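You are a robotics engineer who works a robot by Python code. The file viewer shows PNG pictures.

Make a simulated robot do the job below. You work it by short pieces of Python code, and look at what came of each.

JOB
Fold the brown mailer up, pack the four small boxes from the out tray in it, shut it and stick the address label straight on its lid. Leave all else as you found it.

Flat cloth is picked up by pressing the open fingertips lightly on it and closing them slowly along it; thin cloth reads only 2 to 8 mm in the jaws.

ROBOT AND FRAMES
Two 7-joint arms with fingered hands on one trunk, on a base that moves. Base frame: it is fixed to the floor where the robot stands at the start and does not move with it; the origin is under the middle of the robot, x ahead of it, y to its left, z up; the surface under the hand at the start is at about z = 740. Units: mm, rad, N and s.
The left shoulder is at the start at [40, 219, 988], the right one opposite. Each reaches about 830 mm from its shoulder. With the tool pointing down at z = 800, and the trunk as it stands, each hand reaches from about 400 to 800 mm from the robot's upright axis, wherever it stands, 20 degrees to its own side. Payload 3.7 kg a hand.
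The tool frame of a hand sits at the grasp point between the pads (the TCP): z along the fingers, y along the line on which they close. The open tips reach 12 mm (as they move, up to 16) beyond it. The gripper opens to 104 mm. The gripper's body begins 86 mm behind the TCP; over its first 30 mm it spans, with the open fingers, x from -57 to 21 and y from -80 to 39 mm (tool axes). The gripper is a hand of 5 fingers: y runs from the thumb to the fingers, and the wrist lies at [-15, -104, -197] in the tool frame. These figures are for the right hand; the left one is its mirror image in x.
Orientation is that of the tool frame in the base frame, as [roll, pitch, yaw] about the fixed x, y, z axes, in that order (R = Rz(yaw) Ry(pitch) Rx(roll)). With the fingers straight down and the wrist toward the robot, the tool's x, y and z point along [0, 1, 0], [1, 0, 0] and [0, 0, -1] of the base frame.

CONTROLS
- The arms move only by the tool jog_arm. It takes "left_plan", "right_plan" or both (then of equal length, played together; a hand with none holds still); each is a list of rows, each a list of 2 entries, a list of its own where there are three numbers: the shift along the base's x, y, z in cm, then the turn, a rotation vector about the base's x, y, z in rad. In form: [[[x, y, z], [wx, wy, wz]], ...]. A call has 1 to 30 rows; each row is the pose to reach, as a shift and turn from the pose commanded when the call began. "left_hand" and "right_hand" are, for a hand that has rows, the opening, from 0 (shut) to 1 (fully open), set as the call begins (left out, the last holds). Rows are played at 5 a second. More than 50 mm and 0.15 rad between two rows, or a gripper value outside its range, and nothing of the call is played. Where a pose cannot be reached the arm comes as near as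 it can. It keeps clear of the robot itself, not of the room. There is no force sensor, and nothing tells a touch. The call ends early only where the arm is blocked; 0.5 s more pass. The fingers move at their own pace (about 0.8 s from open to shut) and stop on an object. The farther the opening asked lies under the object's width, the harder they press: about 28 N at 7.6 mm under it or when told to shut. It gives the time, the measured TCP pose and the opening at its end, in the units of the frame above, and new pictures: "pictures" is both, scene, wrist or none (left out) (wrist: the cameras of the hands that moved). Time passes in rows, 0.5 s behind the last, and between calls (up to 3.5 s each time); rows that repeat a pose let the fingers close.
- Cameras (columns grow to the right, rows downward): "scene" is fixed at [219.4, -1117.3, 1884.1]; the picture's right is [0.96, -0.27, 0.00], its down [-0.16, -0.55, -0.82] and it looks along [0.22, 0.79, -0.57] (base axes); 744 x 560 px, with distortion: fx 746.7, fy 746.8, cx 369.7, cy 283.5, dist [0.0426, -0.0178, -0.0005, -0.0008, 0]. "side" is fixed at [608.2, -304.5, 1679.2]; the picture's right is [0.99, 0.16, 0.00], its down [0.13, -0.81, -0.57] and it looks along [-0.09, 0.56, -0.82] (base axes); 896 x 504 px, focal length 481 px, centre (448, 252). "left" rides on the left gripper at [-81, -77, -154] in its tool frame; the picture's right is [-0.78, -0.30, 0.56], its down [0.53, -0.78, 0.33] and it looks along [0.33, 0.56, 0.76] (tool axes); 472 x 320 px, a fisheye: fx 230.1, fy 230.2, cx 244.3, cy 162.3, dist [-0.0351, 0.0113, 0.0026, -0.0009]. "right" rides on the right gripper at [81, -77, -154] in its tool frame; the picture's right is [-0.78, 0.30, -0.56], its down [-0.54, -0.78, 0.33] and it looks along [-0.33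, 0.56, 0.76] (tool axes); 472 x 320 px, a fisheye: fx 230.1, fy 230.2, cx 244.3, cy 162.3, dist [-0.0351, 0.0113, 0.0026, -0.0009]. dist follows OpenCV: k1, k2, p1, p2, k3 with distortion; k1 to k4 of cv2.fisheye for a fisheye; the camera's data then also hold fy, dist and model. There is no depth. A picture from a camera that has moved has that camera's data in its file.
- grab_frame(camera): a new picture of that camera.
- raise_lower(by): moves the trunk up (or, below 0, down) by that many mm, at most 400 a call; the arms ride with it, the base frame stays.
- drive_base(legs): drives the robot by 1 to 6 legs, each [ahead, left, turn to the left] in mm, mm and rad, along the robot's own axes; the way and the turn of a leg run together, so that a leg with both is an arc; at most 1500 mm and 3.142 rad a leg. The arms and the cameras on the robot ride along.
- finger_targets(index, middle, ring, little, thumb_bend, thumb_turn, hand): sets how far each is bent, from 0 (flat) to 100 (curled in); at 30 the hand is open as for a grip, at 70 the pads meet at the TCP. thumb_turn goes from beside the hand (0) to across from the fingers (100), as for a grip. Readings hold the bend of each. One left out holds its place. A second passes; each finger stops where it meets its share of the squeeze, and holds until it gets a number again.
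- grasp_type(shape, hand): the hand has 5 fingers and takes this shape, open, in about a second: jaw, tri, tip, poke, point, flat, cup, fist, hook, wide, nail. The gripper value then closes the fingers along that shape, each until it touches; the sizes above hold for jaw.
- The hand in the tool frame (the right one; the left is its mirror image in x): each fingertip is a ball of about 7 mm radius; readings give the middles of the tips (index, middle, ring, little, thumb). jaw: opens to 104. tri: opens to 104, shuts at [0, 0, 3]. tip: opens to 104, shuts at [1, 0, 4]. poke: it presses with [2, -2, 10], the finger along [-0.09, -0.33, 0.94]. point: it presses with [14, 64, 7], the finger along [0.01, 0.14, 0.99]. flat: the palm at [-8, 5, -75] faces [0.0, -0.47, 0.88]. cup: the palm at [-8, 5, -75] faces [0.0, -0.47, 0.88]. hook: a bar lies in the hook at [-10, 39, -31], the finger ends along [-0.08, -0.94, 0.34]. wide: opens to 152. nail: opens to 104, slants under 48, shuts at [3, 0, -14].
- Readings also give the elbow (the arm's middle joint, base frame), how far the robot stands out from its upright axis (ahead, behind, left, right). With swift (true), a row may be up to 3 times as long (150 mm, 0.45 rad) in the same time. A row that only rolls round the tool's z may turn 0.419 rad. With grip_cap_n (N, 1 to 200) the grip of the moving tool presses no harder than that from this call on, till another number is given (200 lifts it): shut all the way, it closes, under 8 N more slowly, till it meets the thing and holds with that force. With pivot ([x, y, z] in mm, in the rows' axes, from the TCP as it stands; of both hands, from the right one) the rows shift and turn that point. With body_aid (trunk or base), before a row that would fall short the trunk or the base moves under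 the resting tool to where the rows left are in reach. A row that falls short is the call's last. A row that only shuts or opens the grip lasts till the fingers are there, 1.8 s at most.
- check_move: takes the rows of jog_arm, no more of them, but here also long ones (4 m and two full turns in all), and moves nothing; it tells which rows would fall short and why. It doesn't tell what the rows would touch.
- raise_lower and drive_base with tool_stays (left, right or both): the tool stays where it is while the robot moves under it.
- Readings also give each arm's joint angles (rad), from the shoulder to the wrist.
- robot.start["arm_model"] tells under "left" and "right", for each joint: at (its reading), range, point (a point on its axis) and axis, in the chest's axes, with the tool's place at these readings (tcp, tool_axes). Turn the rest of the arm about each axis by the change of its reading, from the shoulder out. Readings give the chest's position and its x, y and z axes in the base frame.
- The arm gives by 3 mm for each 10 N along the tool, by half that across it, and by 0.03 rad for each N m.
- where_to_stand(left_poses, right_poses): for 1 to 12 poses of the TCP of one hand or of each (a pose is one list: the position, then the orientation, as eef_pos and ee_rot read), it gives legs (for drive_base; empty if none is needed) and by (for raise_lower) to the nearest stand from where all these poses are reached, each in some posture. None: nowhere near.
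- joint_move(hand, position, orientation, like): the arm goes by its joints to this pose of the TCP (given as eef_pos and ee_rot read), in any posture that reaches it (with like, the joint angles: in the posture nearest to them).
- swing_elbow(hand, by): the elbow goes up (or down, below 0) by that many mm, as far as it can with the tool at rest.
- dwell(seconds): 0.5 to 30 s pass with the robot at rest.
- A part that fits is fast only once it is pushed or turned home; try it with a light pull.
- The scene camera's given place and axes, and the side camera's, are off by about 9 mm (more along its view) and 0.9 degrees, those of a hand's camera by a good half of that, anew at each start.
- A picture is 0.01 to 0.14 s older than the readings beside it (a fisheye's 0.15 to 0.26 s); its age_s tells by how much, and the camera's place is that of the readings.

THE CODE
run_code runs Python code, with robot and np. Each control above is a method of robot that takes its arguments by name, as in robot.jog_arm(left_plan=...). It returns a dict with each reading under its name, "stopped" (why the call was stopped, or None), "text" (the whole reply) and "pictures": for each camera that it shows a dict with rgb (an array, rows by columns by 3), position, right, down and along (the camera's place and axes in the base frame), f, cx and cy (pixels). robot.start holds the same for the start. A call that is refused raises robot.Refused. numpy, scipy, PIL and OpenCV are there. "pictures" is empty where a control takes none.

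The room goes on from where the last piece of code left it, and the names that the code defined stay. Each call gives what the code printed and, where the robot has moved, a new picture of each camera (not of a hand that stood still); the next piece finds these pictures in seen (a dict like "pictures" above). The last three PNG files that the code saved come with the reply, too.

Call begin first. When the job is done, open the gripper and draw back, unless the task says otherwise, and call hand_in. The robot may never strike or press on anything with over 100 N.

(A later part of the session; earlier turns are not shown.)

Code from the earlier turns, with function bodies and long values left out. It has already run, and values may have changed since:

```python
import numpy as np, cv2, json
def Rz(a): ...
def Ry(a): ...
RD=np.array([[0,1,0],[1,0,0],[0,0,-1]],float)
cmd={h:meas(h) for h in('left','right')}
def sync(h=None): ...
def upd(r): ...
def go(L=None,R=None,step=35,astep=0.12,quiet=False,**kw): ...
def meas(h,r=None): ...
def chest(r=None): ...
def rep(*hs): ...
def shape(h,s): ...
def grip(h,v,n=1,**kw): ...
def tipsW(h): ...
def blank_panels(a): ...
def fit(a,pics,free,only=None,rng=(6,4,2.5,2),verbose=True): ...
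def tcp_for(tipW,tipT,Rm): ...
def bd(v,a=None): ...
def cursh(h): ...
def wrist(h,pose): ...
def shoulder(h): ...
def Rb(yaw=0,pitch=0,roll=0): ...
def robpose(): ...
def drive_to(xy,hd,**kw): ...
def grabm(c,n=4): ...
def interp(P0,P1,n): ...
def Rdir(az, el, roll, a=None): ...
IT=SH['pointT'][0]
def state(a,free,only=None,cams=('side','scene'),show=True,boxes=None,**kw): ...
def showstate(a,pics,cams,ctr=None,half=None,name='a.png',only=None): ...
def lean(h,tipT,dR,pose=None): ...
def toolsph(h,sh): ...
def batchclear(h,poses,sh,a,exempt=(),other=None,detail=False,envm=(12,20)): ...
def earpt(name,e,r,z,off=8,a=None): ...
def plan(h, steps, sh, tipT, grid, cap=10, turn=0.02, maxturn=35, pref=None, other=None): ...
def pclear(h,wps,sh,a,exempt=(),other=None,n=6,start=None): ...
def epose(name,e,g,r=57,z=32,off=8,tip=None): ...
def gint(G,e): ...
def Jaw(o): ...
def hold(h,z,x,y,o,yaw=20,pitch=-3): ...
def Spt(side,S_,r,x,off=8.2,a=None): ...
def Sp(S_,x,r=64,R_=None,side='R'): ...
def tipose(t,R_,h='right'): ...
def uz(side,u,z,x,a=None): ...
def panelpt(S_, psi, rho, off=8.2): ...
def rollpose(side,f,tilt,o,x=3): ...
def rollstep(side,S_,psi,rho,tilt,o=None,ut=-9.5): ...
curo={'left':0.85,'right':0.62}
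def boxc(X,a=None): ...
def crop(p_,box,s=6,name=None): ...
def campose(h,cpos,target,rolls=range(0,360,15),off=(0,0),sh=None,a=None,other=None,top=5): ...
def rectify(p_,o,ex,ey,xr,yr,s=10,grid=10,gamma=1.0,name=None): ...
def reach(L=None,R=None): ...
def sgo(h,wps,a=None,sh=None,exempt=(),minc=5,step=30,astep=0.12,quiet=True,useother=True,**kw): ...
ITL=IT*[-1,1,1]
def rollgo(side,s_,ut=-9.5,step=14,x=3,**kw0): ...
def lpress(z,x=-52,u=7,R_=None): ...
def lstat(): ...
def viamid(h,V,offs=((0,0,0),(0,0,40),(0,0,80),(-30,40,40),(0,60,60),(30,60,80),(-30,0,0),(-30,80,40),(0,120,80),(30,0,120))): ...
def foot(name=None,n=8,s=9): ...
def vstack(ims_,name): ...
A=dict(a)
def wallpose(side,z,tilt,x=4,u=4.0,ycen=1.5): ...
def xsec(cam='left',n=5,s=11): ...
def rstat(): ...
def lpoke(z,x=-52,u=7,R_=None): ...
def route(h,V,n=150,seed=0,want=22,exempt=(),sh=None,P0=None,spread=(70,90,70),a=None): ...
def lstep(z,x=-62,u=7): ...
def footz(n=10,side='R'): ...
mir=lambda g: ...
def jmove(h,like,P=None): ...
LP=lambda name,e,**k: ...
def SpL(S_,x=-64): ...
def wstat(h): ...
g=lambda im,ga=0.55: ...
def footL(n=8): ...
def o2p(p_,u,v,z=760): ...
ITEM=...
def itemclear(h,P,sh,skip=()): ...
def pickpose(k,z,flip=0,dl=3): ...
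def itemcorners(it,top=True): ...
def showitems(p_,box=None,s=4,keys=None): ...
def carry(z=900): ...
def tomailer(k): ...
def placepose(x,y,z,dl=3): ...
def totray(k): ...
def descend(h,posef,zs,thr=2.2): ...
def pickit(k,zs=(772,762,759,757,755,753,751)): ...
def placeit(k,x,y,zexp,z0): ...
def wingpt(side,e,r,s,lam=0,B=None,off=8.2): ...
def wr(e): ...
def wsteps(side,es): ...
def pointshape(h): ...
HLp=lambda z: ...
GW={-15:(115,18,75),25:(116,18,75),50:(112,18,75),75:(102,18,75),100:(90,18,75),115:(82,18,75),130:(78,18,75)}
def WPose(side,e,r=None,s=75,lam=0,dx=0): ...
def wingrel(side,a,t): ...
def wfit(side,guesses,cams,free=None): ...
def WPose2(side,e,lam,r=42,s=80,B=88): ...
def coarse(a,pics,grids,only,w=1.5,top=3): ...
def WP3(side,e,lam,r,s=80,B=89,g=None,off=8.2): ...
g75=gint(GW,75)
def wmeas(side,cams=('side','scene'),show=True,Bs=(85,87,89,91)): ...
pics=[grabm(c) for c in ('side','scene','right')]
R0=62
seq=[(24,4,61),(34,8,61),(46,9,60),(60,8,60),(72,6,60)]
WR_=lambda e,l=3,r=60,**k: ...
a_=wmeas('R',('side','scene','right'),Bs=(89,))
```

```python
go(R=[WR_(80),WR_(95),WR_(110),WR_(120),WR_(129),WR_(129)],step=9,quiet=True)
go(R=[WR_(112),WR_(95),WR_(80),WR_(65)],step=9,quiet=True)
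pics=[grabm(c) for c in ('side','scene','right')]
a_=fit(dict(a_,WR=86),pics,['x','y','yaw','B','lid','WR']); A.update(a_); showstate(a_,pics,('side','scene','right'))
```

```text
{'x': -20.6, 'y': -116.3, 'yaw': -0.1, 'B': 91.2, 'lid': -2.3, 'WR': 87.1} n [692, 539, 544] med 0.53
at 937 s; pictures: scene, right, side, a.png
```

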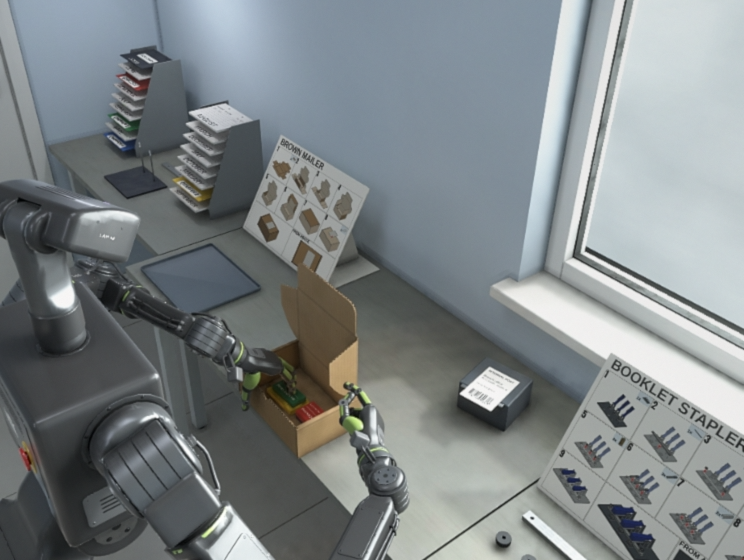

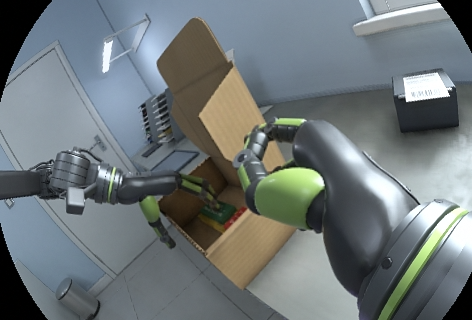

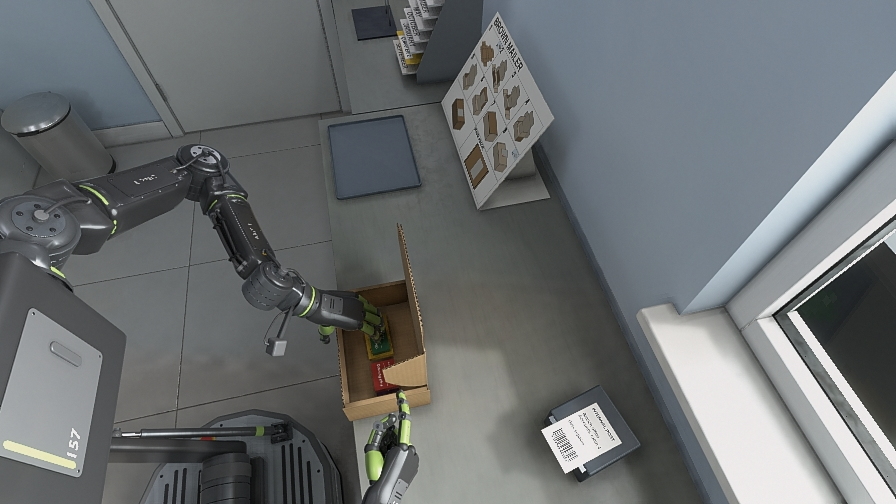

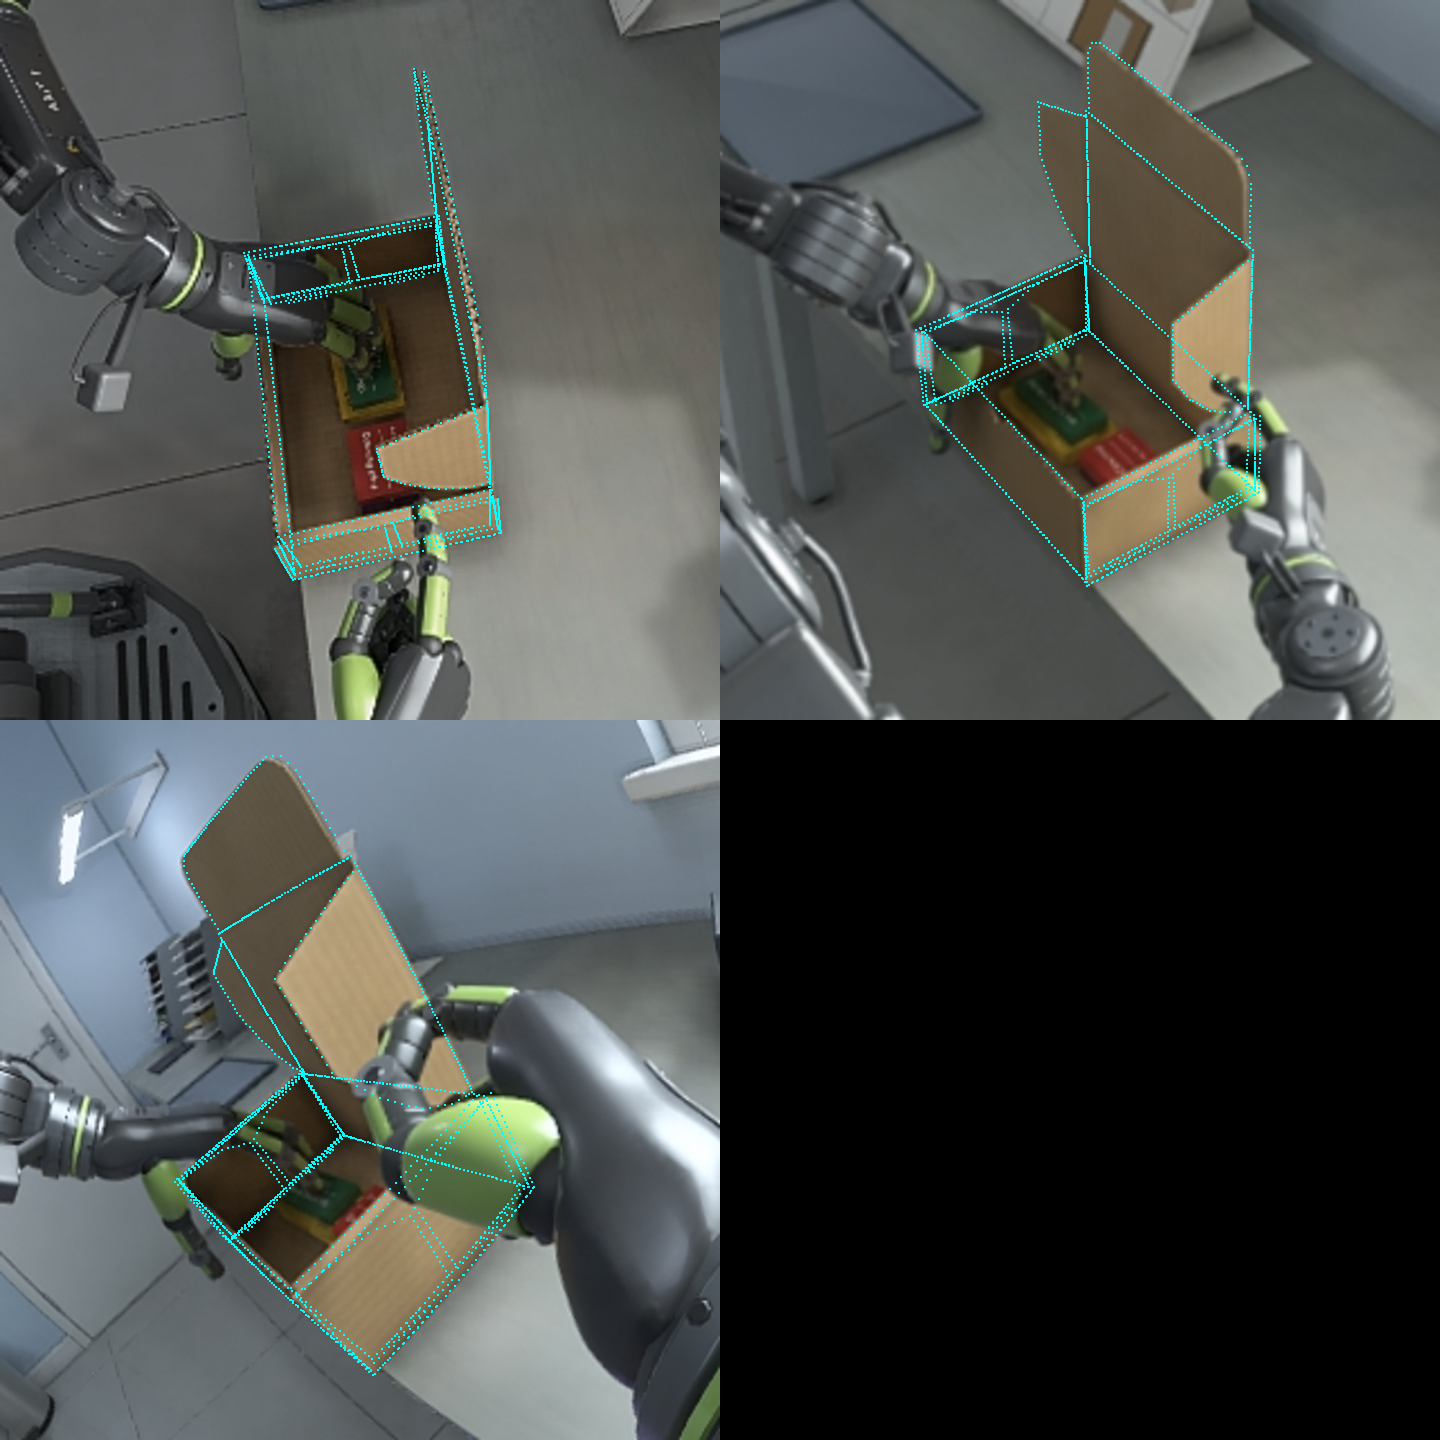

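```python
A.update(B=89,lid=1)
P=cmd['right']
sgo('right',[(P[0]+bd([-20,-70,20]),P[1]),(np.array([-130.,-420,930]),Rz(15)@Ry(-20)@RD)],minc=8)
go(L=[HLp(790)],quiet=True)
sgo('left',[HLp(880)],minc=4)
shape('right','jaw'); grip('right',0.85,n=2); curo['right']=0.85
drive_to((-485,0),0)
pointshape('left')
a_,pics=state(A,['x','y','yaw','lid','WR'],cams=('side','scene'),show=False); A.update(a_)
HRp=lambda z: hold('right',z,-3,-45,0.85,yaw=10,pitch=0)
print(batchclear('right',interp(HRp(880),HRp(779),8),Jaw(0.85),A,(),None,True)); rep()
```

```text
right hand would fall short: row 2 (row 2: joint 4 at its end (1 is at the shoulder); short by 27.0 mm and 0.332 rad; the last pose is in reach with the trunk moved by -250.0 mm; with body_aid the robot looks for a place from which the rows are in reach)
Traceback (most recent call last):
  File "code245", line 4, in <module>
    sgo('right',[(P[0]+bd([-20,-70,20]),P[1]),(np.array([-130.,-420,930]),Rz(15)@Ry(-20)@RD)],minc=8)
    ~~~^^^^^^^^^^^^^^^^^^^^^^^^^^^^^^^^^^^^^^^^^^^^^^^^^^^^^^^^^^^^^^^^^^^^^^^^^^^^^^^^^^^^^^^^^^^^^^
  File "code136", line 20, in sgo
    if not reach(**{key:wps}): raise RuntimeError('reach')
                               ^^^^^^^^^^^^^^^^^^^^^^^^^^^
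RuntimeError: reach
at 937 s; pictures: scene, side
```

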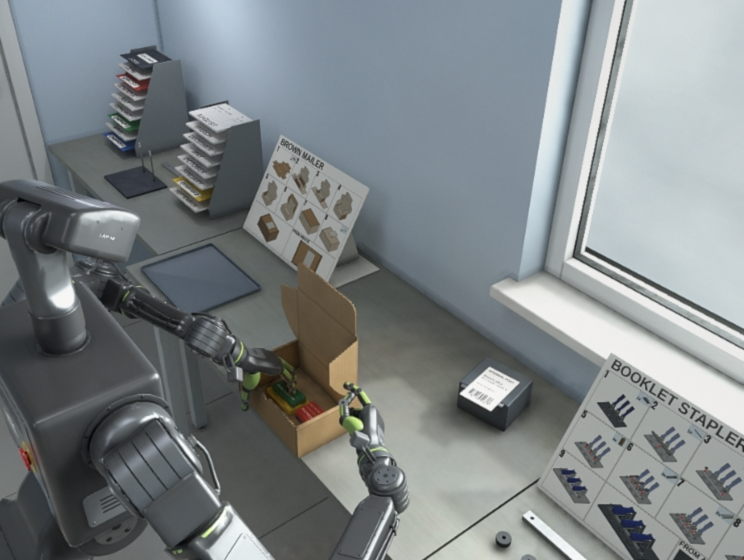

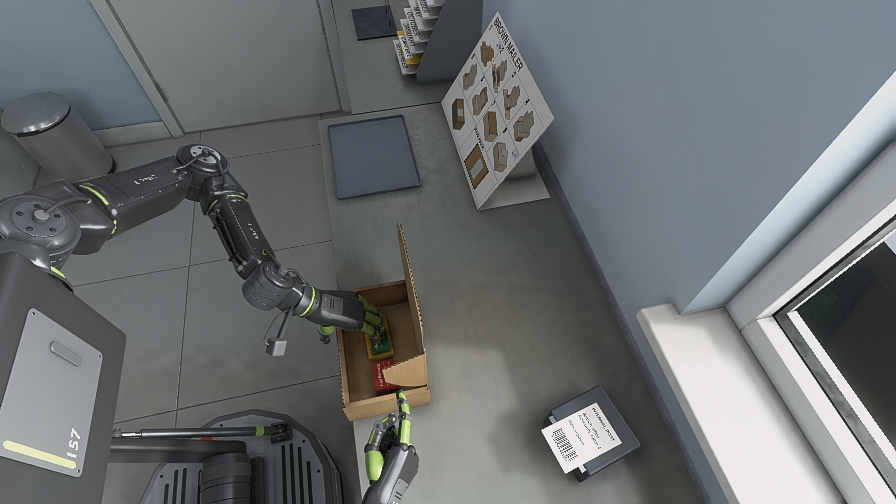

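```python
import inspect, time
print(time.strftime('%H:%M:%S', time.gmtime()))
for h in ('left','right'):
    print(h, np.round(cmd[h][0],1), np.round(cmd[h][1],2).tolist(), cursh[h] if h in cursh else None)
print(robpose())
print(A)
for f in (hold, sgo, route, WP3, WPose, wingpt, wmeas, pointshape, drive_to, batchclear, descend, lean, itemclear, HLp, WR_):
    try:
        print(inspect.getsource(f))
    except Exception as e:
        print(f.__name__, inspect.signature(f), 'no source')
```

```text
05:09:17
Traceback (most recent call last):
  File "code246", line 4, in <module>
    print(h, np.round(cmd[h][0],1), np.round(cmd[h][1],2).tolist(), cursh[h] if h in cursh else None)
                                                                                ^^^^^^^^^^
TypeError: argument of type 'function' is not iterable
at 937 s; pictures: none, as the robot has not moved
```

```python
for h in ('left','right'):
    print(h, np.round(cmd[h][0],1), np.round(cmd[h][1],2).tolist())
print(robpose())
print(A)
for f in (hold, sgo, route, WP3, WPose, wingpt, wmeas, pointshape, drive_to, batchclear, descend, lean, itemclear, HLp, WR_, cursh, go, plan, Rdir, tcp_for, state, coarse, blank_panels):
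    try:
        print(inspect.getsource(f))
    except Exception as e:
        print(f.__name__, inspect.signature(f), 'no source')
```

```text
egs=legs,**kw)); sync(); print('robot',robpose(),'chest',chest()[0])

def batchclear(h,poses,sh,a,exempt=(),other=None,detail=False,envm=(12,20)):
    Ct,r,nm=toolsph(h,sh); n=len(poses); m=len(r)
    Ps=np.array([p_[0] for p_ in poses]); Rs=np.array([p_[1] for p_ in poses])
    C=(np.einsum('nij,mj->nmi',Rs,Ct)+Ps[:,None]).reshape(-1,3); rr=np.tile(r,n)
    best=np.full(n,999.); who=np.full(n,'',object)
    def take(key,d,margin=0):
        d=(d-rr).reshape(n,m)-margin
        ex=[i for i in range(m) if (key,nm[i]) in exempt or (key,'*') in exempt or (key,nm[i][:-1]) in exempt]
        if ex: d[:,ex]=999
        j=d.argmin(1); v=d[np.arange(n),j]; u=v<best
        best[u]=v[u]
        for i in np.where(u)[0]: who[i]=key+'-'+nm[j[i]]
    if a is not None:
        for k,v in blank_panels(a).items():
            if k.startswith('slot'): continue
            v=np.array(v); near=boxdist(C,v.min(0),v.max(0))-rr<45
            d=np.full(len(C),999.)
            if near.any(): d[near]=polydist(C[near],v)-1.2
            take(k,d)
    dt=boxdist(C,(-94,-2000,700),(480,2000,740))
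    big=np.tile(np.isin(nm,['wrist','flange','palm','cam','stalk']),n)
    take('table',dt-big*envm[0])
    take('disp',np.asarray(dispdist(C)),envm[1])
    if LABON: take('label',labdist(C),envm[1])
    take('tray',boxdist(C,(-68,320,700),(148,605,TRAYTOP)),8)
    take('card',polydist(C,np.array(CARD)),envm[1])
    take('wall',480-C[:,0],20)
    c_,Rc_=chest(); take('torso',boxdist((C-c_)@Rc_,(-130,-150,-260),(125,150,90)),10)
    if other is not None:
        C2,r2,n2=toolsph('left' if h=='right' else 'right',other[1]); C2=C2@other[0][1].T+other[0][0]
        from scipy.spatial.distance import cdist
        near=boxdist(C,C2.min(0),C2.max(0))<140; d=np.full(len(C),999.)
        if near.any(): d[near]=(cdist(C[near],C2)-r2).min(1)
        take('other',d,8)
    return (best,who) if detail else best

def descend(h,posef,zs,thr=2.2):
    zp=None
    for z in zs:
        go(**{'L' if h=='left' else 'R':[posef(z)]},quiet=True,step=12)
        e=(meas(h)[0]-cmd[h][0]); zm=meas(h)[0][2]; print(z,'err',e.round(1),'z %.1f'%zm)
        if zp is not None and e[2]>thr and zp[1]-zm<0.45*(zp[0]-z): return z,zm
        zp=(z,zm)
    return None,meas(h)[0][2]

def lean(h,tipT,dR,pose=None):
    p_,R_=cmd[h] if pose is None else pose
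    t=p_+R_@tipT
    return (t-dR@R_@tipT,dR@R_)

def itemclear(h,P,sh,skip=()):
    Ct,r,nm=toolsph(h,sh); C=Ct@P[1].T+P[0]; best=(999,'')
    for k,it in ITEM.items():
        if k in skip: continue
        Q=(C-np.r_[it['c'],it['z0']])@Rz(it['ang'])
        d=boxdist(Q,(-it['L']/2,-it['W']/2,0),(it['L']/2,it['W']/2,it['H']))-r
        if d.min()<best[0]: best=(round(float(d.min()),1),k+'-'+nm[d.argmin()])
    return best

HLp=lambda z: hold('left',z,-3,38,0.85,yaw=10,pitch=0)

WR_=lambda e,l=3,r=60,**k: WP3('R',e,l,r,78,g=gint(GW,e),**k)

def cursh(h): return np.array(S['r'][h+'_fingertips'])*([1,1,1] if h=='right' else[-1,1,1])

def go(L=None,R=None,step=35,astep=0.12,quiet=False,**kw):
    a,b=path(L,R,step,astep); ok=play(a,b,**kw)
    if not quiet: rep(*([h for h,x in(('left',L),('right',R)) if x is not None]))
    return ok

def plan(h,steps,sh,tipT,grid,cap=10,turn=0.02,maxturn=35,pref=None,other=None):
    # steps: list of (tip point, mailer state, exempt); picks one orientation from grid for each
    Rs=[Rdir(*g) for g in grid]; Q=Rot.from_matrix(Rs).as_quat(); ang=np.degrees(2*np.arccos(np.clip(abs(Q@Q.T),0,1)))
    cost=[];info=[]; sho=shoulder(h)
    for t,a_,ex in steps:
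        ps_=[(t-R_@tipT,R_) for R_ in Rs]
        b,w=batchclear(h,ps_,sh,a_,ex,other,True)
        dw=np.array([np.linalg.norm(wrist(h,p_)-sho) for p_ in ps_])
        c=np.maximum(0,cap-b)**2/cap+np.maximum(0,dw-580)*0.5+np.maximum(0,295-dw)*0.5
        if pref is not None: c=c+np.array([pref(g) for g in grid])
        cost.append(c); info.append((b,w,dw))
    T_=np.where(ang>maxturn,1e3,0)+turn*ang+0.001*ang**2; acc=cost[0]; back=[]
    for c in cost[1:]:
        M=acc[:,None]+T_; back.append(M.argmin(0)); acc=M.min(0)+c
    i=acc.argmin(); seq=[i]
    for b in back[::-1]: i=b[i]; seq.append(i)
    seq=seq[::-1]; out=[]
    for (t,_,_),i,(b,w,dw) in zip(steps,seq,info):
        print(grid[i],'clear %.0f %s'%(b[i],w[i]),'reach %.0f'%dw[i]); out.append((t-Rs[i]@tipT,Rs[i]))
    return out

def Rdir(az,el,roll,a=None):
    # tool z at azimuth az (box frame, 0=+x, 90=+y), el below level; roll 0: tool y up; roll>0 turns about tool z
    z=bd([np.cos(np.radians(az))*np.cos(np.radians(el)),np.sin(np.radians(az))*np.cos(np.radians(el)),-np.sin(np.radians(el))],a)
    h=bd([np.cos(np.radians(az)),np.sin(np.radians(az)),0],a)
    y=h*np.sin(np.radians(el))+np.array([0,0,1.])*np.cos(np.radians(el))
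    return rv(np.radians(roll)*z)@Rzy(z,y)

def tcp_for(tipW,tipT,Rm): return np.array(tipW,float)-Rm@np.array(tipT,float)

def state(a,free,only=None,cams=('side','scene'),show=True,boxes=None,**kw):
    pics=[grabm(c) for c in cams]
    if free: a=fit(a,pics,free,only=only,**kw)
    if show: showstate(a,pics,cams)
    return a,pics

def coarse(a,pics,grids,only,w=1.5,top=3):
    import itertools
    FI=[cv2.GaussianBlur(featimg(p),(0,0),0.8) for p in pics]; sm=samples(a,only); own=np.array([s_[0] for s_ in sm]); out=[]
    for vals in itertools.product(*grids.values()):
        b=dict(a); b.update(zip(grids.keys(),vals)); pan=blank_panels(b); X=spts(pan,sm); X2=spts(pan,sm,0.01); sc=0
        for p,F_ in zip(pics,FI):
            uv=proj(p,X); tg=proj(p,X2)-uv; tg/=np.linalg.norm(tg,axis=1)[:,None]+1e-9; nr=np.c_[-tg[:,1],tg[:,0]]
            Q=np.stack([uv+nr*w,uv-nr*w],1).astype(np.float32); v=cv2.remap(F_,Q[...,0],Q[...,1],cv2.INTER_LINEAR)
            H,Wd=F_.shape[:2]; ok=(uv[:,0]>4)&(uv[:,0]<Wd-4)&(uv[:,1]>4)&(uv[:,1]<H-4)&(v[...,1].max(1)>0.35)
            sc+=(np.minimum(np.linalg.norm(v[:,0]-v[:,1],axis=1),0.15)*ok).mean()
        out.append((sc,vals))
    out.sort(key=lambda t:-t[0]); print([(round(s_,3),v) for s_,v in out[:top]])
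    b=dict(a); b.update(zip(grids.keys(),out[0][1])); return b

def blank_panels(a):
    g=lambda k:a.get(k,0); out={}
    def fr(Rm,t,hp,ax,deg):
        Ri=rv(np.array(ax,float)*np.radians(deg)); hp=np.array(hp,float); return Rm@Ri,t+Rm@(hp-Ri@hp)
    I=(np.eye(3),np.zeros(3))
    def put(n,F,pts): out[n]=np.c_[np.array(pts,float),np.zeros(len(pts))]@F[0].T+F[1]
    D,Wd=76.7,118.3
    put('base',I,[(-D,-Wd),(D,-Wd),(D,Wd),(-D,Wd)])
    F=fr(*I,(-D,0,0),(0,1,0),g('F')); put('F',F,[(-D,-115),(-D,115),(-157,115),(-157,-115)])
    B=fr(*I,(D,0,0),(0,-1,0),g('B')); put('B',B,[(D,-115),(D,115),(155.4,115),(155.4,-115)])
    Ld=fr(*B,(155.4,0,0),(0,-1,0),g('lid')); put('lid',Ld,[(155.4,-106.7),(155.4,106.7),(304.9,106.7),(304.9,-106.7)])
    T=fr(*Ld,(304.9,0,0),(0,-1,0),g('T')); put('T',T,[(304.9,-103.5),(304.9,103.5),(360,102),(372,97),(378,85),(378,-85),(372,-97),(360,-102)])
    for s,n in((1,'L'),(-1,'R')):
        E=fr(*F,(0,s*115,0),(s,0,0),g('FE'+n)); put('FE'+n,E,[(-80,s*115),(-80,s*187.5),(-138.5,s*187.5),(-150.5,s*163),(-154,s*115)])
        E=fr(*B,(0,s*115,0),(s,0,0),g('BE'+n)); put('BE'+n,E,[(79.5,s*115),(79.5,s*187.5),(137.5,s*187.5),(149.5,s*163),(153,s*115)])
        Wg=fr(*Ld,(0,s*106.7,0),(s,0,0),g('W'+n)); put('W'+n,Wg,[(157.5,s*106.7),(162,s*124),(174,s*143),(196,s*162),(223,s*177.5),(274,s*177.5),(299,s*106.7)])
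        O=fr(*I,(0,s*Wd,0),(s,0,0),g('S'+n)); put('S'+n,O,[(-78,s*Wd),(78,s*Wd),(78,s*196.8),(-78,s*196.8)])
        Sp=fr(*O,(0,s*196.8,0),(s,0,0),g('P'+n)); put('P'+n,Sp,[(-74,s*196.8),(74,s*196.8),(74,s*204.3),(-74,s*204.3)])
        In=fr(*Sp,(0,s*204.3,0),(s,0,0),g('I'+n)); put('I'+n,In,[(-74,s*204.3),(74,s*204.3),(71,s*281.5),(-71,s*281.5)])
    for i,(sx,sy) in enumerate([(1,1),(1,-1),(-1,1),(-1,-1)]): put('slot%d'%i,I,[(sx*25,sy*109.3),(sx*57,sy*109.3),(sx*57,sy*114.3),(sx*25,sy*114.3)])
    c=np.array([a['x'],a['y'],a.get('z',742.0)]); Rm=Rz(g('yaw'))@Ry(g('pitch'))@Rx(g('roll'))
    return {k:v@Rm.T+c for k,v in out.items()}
at 937 s; pictures: none, as the robot has not moved
```

```python
for h in ('left','right'):
    print(h, np.round(cmd[h][0],1), np.round(cmd[h][1],2).tolist())
print(robpose())
print(A)
print(GW)
```

```text
left [-77.4 -81.3 769.5] [[0.16, 0.99, 0.0], [0.99, -0.16, -0.0], [-0.0, 0.0, -1.0]]
right [ -48.9 -279.8  868.1] [[-0.33, 0.91, -0.26], [0.22, 0.34, 0.91], [0.92, 0.25, -0.31]]
(array([-487.26, -235.74]), np.float64(0.18805823058903925))
{'x': np.float64(-20.575163400901097), 'y': np.float64(-116.26338896807766), 'yaw': np.float64(-0.14514777221021868), 'F': np.float64(91.27445785923888), 'B': 89, 'lid': 1, 'WR': np.float64(87.05713967846826), 'BER': np.float64(91.97830847415605), 'FER': 90, 'SR': 90, 'PR': 86, 'IR': 94, 'BEL': np.float64(87.77167504447038), 'FEL': np.float64(89.14627053060333), 'SL': 90, 'PL': 88, 'IL': 92}
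{-15: (115, 18, 75), 25: (116, 18, 75), 50: (112, 18, 75), 75: (102, 18, 75), 100: (90, 18, 75), 115: (82, 18, 75), 130: (78, 18, 75)}
at 937 s; pictures: none, as the robot has not moved
```

```python
print(shoulder('right'),shoulder('left'))
for x in (-170,-140):
  for z in (800,830,870):
    for Rm,nm_ in ((Rb(10,0,0),'b10,0'),(Rb(10,-30,0),'b10,-30'),(Rb(20,-15,0),'b20,-15')):
        P=(np.array([x,-400.,z]),Rm)
        ps=[(P[0]+[0,dy,0],Rm) for dy in range(0,260,20)]
        b,w=batchclear('right',ps,Jaw(0.85)[0] if False else cursh('right'),A,(),None,True)
        print(x,z,nm_,round(np.linalg.norm(wrist('right',P)-shoulder('right'))),round(b.min()),w[b.argmin()])
```

```text
[-447.4  -454.52 1143.08] [-448.48  -16.52 1143.13]
-170 800 b10,0 231 3 SR-idx3
-170 800 b10,-30 244 -50 torso-wrist
-170 800 b20,-15 228 -5 torso-wrist
-170 830 b10,0 213 7 SR-idx3
-170 830 b10,-30 216 -50 torso-wrist
-170 830 b20,-15 205 -5 torso-wrist
-170 870 b10,0 194 33 torso-wrist
-170 870 b10,-30 181 -50 torso-wrist
-170 870 b20,-15 178 -4 torso-wrist
-140 800 b10,0 255 -7 SR-idx2
-140 800 b10,-30 257 -20 torso-wrist
-140 800 b20,-15 248 -8 IR-idx3
-140 830 b10,0 239 2 PR-idx3
-140 830 b10,-30 231 -20 torso-wrist
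-140 830 b20,-15 227 18 F-idx3
-140 870 b10,0 222 42 PR-idx3
-140 870 b10,-30 198 -20 torso-wrist
-140 870 b20,-15 203 26 torso-wrist
at 937 s; pictures: none, as the robot has not moved
```

```python
p,R_=cmd['right']
sgo('right',[(p+[0,-25,4],R_),(p+[-10,-70,20],R_)],minc=-1)
sgo('left',[HLp(790),HLp(880)],minc=-20)
rep('left','right')
for h in ('left','right'):
    P=meas(h)
    ps=[(P[0]+[-dx,0,0],P[1]) for dx in range(0,170,15)]+[(P[0]+[-160,dy,0],P[1]) for dy in range(0,260,20)]
    b,w=batchclear(h,ps,cursh(h),A,(),None,True); print(h,b.min().round(),w[b.argmin()])
```

```text
right moved; least clearance 30 wp0 WR-idx3; err 3.7
left moved; least clearance 7 wp0 F-th1; err 2.2
left pos [-75.83 -79.99 881.8 ] err [-0.02  0.08 -2.2 ] rerr [-0.09  0.17 -0.31] w 88.3 q [1.0, 0.94, -1.18, 2.33, 0.69, -1.44, 1.11] elb [-275.  228. 1039.]
right pos [ -60.92 -350.79  886.5 ] err [-2.05 -1.02 -1.6 ] rerr [-0.06 -0.01 -0.33] w 29.9 q [0.23, 0.78, -0.44, 1.7, 2.23, -0.82, -0.3] elb [-376. -670.  922.]
left -13.0 torso-wrist
right 42.0 torso-wrist
at 940 s; pictures: scene, right, left, side
```

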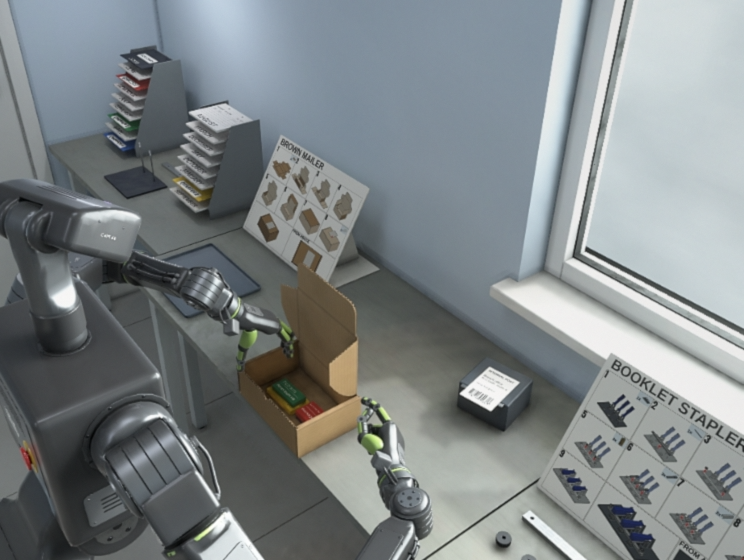

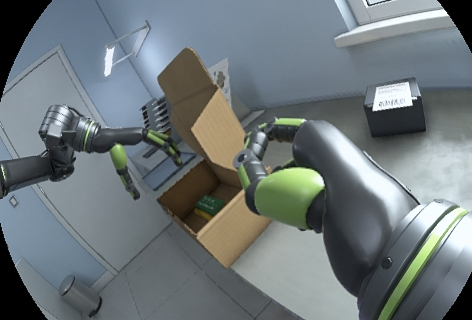

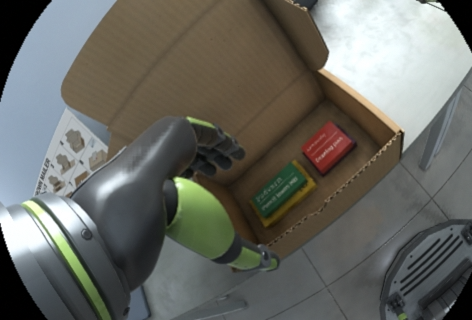

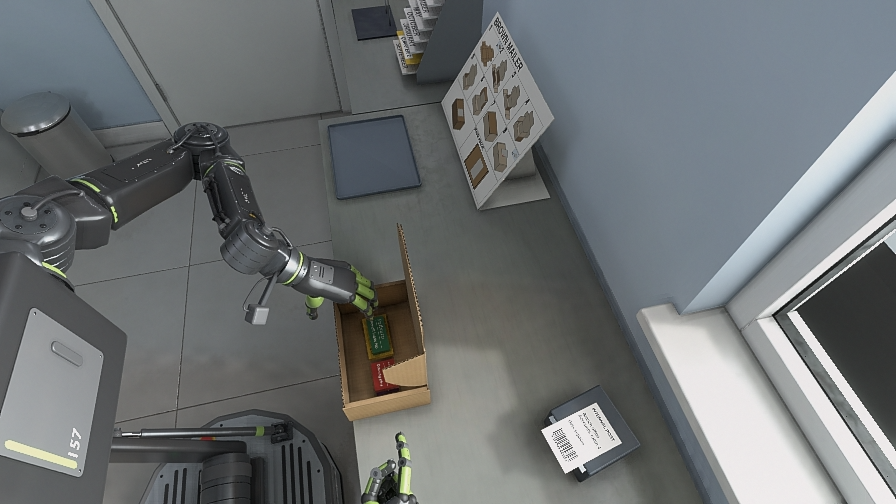

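```python
upd(robot.drive_base(legs=[[-160,0,0],[0,238,0]])); sync(); print(robpose(),chest()[0])
rep('left','right')
shape('right','jaw'); grip('right',0.85,3)
pointshape('left')
print(IT,ITL)
```

```text
(array([-645.36,   -2.85]), np.float64(0.24535401010212254)) [-644.38    2.47 1142.1 ]
left pos [-233.01  158.36  882.  ] err [0. 0. 0.] rerr [0. 0. 0.] w 88.3 q [1.0, 0.94, -1.18, 2.33, 0.69, -1.44, 1.11] elb [-435.  466. 1040.]
right pos [-219.59 -110.54  886.2 ] err [0. 0. 0.] rerr [0. 0. 0.] w 29.9 q [0.23, 0.78, -0.44, 1.7, 2.22, -0.82, -0.3] elb [-532. -436.  920.]
left fingers w 36.4 bend [29.0, 100.0, 100.0, 99.0, 100.0, 67.0] tips [[-13.6, 61.9, 0.4], [9.7, -6.7, -56.7], [24.9, -10.3, -62.9], [36.7, -11.1, -64.9], [-32.7, 37.9, -40.7]]
[14.4 62.6 -0.4] [-14.4  62.6  -0.4]
at 954 s; pictures: scene, right, left, side
```

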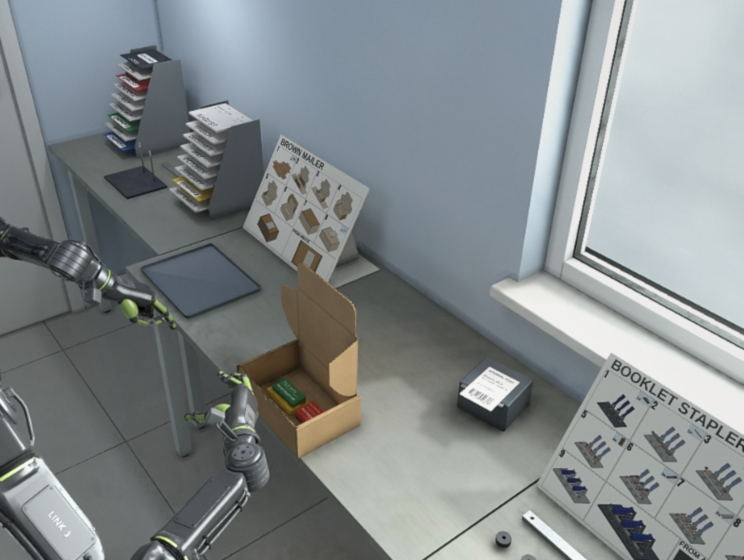

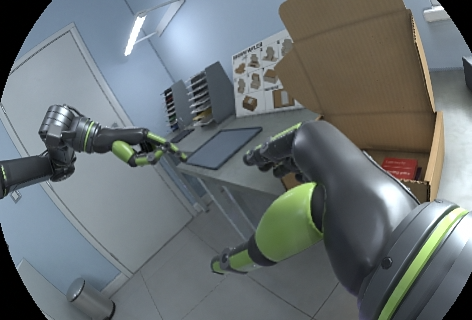

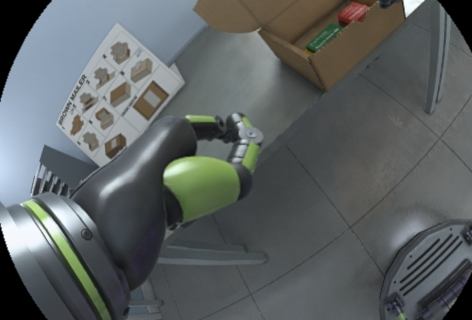

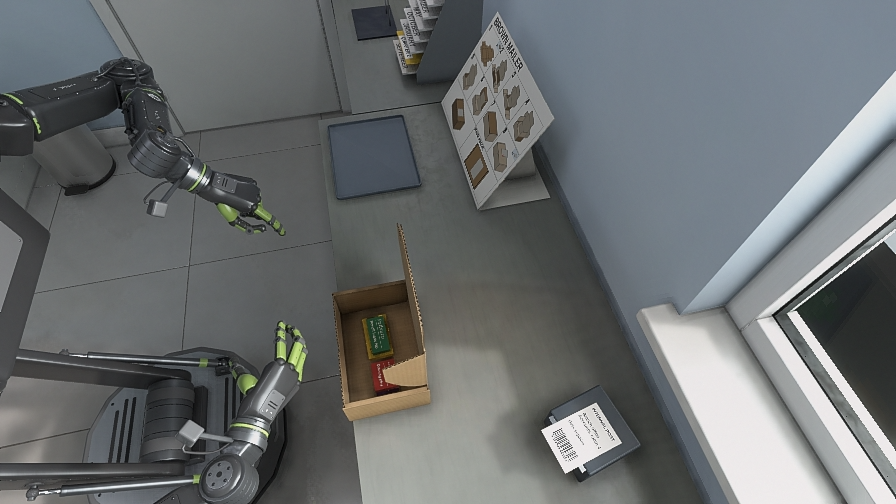

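```python
HRp=lambda z: hold('right',z,-3,-45,0.85,yaw=10,pitch=0)
WL_=lambda e,l=3,r=60,**k: WP3('L',e,l,r,78,g=gint(GW,e),**k)
shR=cursh('right'); shL=cursh('left')
for lidv in (1,12):
    a=dict(A,lid=lidv)
    b,w=batchclear('right',[HRp(z) for z in (880,840,800,775)],shR,a,(),None,True); print(b.round(),w)
print(itemclear('right',HRp(779),shR))
for e,l,r in [(-15,0,58),(0,1,58),(12,6,59),(24,11,60),(34,12,60),(46,10,60),(60,8,60),(72,6,60),(85,4,60),(100,3,60),(115,3,60),(129,3,60)]:
    P=WL_(e,l,r); a=dict(A,lid=l,WL=max(e,0))
    b,w=batchclear('left',[P],shL,a,(('WL','idx3'),),(HRp(772),shR),True)
    sh_=shoulder('left')+[160,0,0]
    print(e,P[0].round(),b.round(),w,round(np.linalg.norm(wrist('left',P)-sh_)))
```

```text
[23. 23. 15.  7.] ['WR-lit1' 'WR-lit1' 'F-th2' 'F-th1']
[20. 14. 15.  7.] ['WR-lit1' 'WR-palm' 'F-th2' 'F-th1']
(-1.1, 'red-idx3')
-15 [ 35.  76. 870.] [19.] ['WL-idx2'] 547
0 [ 19.  81. 870.] [5.] ['WL-idx2'] 535
12 [ -0.  82. 869.] [8.] ['WL-idx2'] 520
24 [-19.  81. 866.] [10.] ['WL-idx2'] 506
34 [-31.  76. 863.] [12.] ['WL-idx2'] 492
46 [-40.  68. 863.] [13.] ['WL-idx2'] 477
60 [-50.  54. 864.] [14.] ['WL-idx2'] 452
72 [-56.  39. 865.] [14.] ['WL-idx2'] 429
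85 [-60.  20. 867.] [14.] ['WL-idx2'] 406
100 [-62.  -3. 868.] [14.] ['WL-idx2'] 385
115 [-60. -26. 868.] [14.] ['WL-idx2'] 371
129 [-54. -44. 868.] [13.] ['WL-idx2'] 372
at 954 s; pictures: none, as the robot has not moved
```

```python
PL0=WL_(-15,0,58); PL0=(PL0[0]+[0,60,10],PL0[1]); PR0=HRp(890)
d=np.array([-158.,0,0])
print(reach(L=[(PL0[0]+d,PL0[1])]),reach(R=[(PR0[0]+d,PR0[1])]))
sgo('left',[(PL0[0]+d,PL0[1])])
sgo('right',[(PR0[0]+d,PR0[1])])
rep('left','right')
for h in ('left','right'):
    P=meas(h); ps=[(P[0]+[dx,0,0],P[1]) for dx in range(0,170,10)]
    Ct,r,nm=toolsph(h,cursh(h))
    b,w=batchclear(h,ps,cursh(h),A,(),None,True); print(h,b.min().round(),w[b.argmin()])
```

```text
True True
left moved; least clearance 83 wp0 tray-wrist; err 3.1
right moved; least clearance 131 wp0 torso-wrist; err 2.2
left pos [-126.53  136.71  880.2 ] err [-3.16  0.44  0.69] rerr [0.05 0.05 0.11] w 30.5 q [0.73, 0.61, -0.73, 1.03, 2.39, -1.21, -0.5] elb [-416.  393.  955.]
right pos [-232.54 -157.85  894.9 ] err [1.48 1.33 0.9 ] rerr [-0.08  0.14 -0.26] w 92.7 q [0.82, 0.88, -0.92, 2.35, 0.69, -1.57, 1.0] elb [-436. -451. 1003.]
left 35.0 WL-idx3
right 23.0 WR-lit2
at 960 s; pictures: scene, right, left, side
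```

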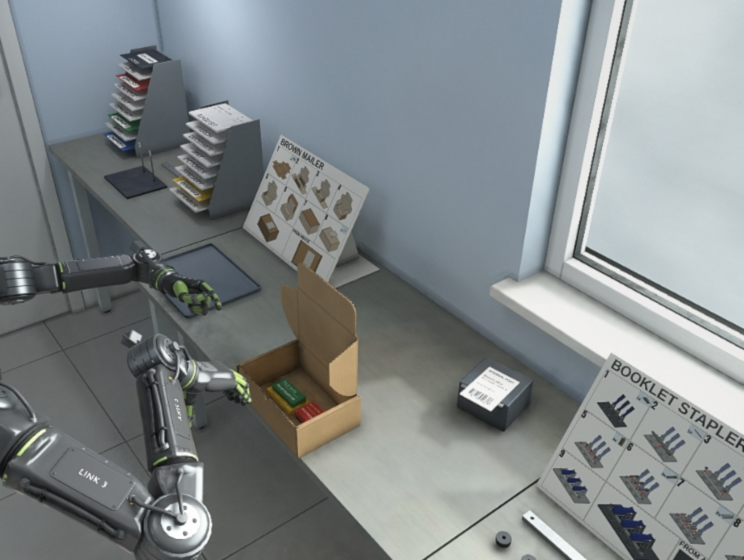

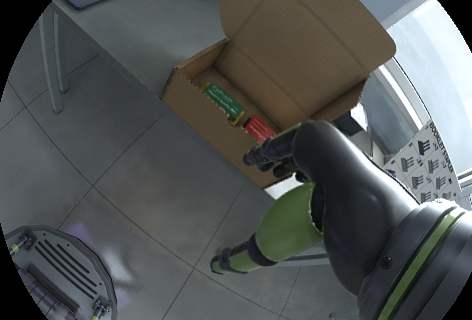

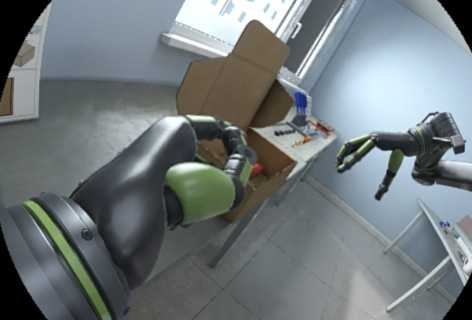

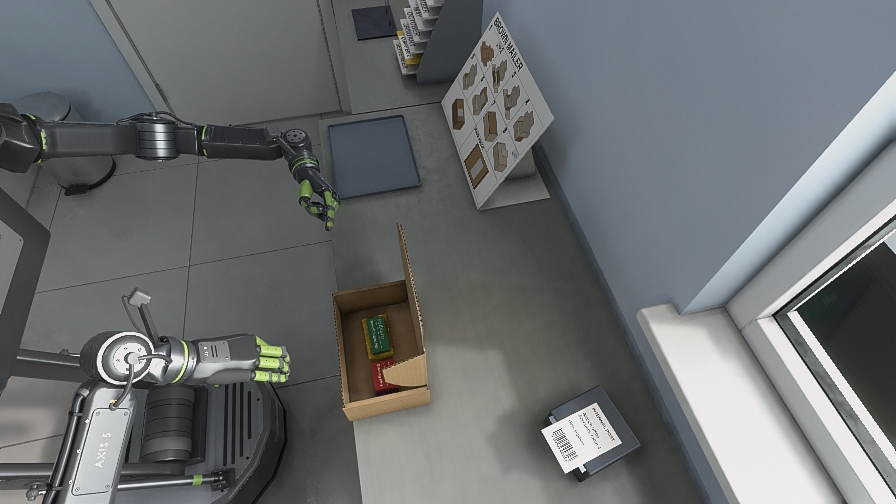

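```python
drive_to((-487,-3),0.2)
rep('left','right')
pics=[grabm(c) for c in ('side','scene')]
a=fit(dict(A),pics,['x','y','yaw'],only=['base','F','SR','SL','PR','PL'],verbose=False)
a=coarse(a,pics,{'lid':list(range(-6,12,1))},['T','WL','lid'],top=2)
a=coarse(a,pics,{'WR':list(range(70,100,1))},['WR'],top=2)
print({k:round(float(a[k]),1) for k in('x','y','yaw','B','lid','WR')})
showstate(a,pics,('side','scene'))
print(ITEM)
```

```text
robot (array([-486.69,    2.77]), np.float64(0.3599455691282891)) chest [-488.38    2.05 1143.6 ]
left pos [ 29.11 135.14 880.9 ] err [0. 0. 0.] rerr [0. 0. 0.] w 30.5 q [0.73, 0.61, -0.73, 1.03, 2.39, -1.21, -0.5] elb [-261.  392.  953.]
right pos [ -78.16 -159.34  894.2 ] err [0. 0. 0.] rerr [0. 0. 0.] w 92.7 q [0.82, 0.88, -0.92, 2.35, 0.69, -1.57, 1.0] elb [-283. -452. 1005.]
[(np.float32(0.211), (1,)), (np.float32(0.206), (2,))]
[(np.float32(0.3), (89,)), (np.float32(0.299), (88,))]
{'x': -20.8, 'y': -116.0, 'yaw': -0.3, 'B': 89.0, 'lid': 1.0, 'WR': 89.0}
{'yellow': {'c': [np.float64(-23.76328161876575), np.float64(-77.32036968455668)], 'L': 92, 'W': 50.5, 'ang': np.float64(90.54756835722095), 'H': 12, 'z0': 742.5}, 'purple': {'c': [np.float64(-21.837308379822854), np.float64(-169.0906095365337)], 'L': 65.2, 'W': 42.3, 'ang': np.float64(90.44569977227029), 'H': 14, 'z0': 742.5}, 'red': {'c': [np.float64(-21.951414091719094), np.float64(-169.2427507164413)], 'L': 55.4, 'W': 45.5, 'ang': np.float64(90.51789970362873), 'H': 14, 'z0': 756.5}, 'green': {'c': [np.float64(-22.843923879264985), np.float64(-77.31804567519134)], 'L': 75.8, 'W': 35.8, 'ang': np.float64(90.51561810859184), 'H': 11, 'z0': 754.5}}
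at 962 s; pictures: scene, right, left, side, a.png
```

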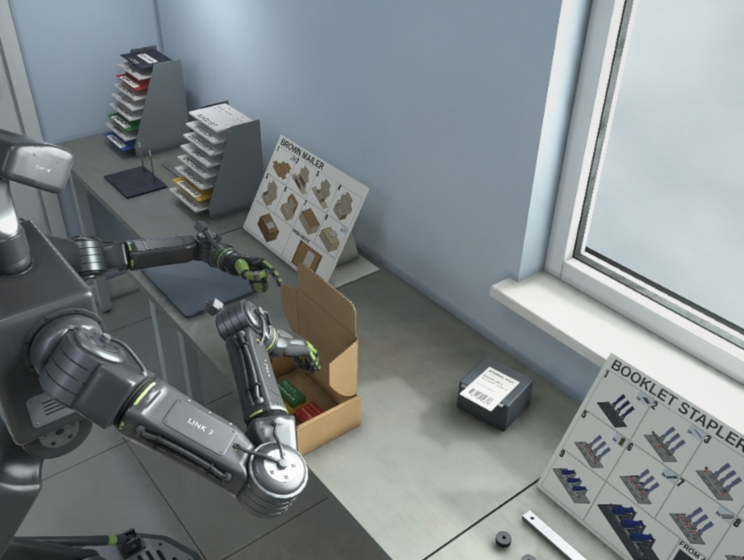

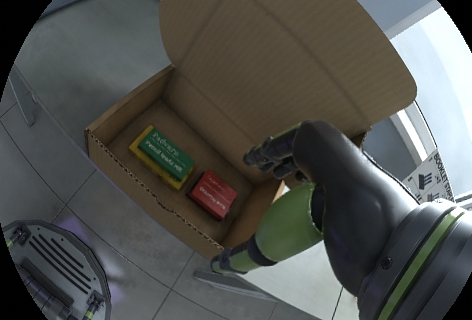

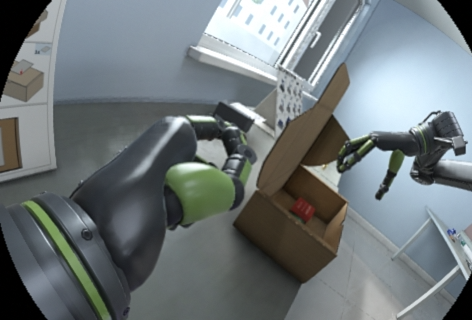

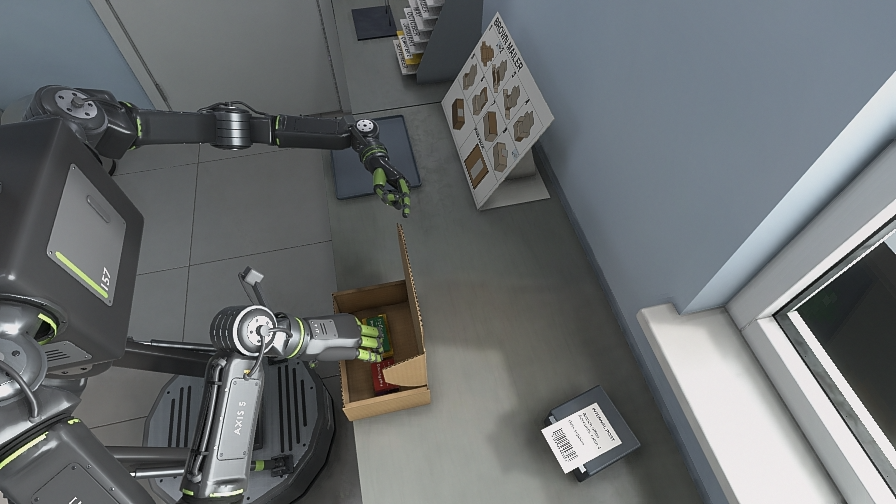

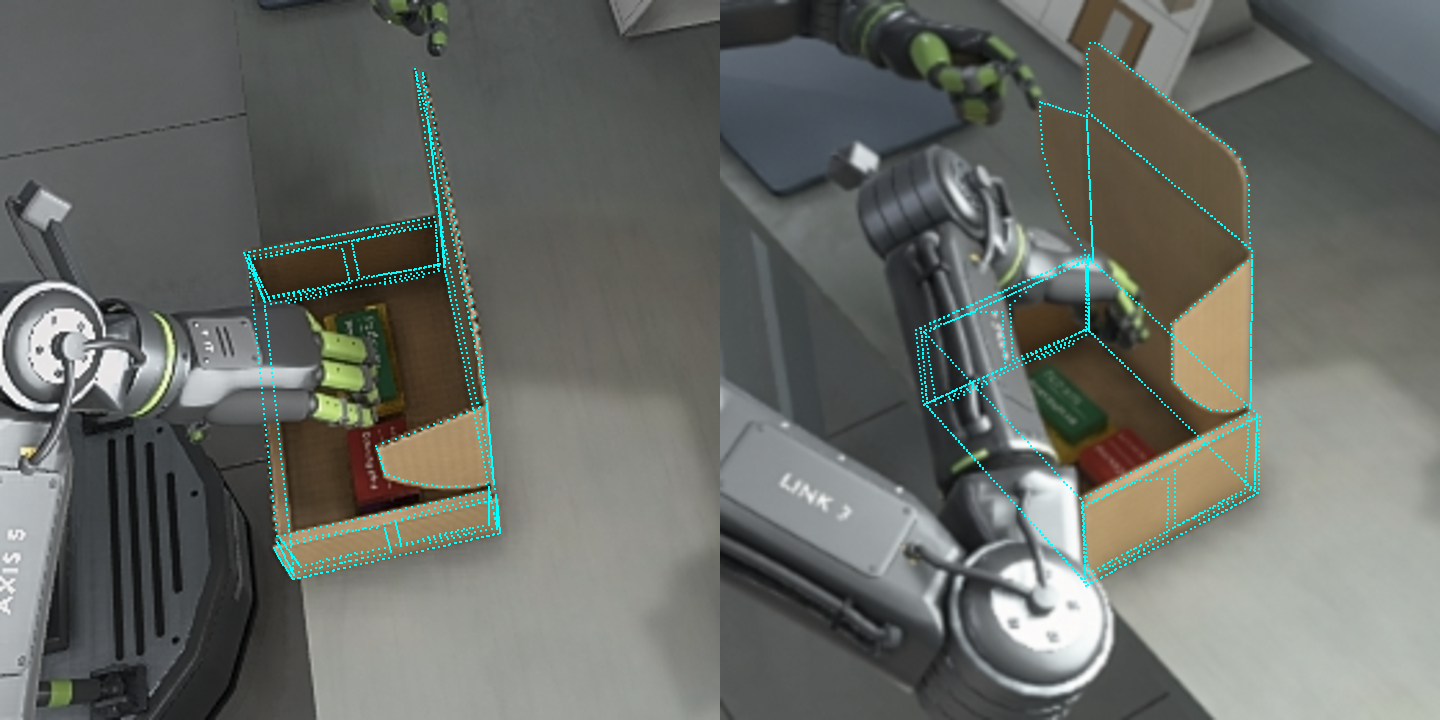

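```python
A.update({k:a[k] for k in('x','y','yaw','WR')})
HRp=lambda z: hold('right',z,-3,-49,0.85,yaw=10,pitch=0)
sgo('right',[HRp(885)])
sgo('right',[HRp(800),HRp(786)],minc=4)
rep('right'); print(tipsW('right').round(1))
print(descend('right',HRp,[781,778,775,772,769],thr=9))
```

```text
right moved; least clearance 17 wp0 WR-lit1; err 1.6
right moved; least clearance 12 wp1 F-th2; err 2.3
right pos [ -78.38 -161.73  789.7 ] err [-2.01  1.04 -0.3 ] rerr [-0.16  0.24  0.09] w 92.7 q [0.59, 0.88, -1.03, 2.2, 0.41, -1.31, 1.0] elb [-319. -453.  969.]
[[ -31.2 -147.6  782.9]
 [ -26.3 -164.2  785.5]
 [ -22.3 -179.9  789.7]
 [ -21.  -195.8  805. ]
 [-130.1 -171.2  787.5]]
781 err [-1.3 -1.7  0.4] z 785.4
778 err [-0.1 -0.6  0.7] z 782.7
775 err [-0.1  0.2  1.6] z 780.6
772 err [-1.1  0.1  4.8] z 780.8
769 err [0.8 0.1 5.8] z 778.8
(None, np.float64(778.7999999999998))
at 967 s; pictures: scene, right, side
```

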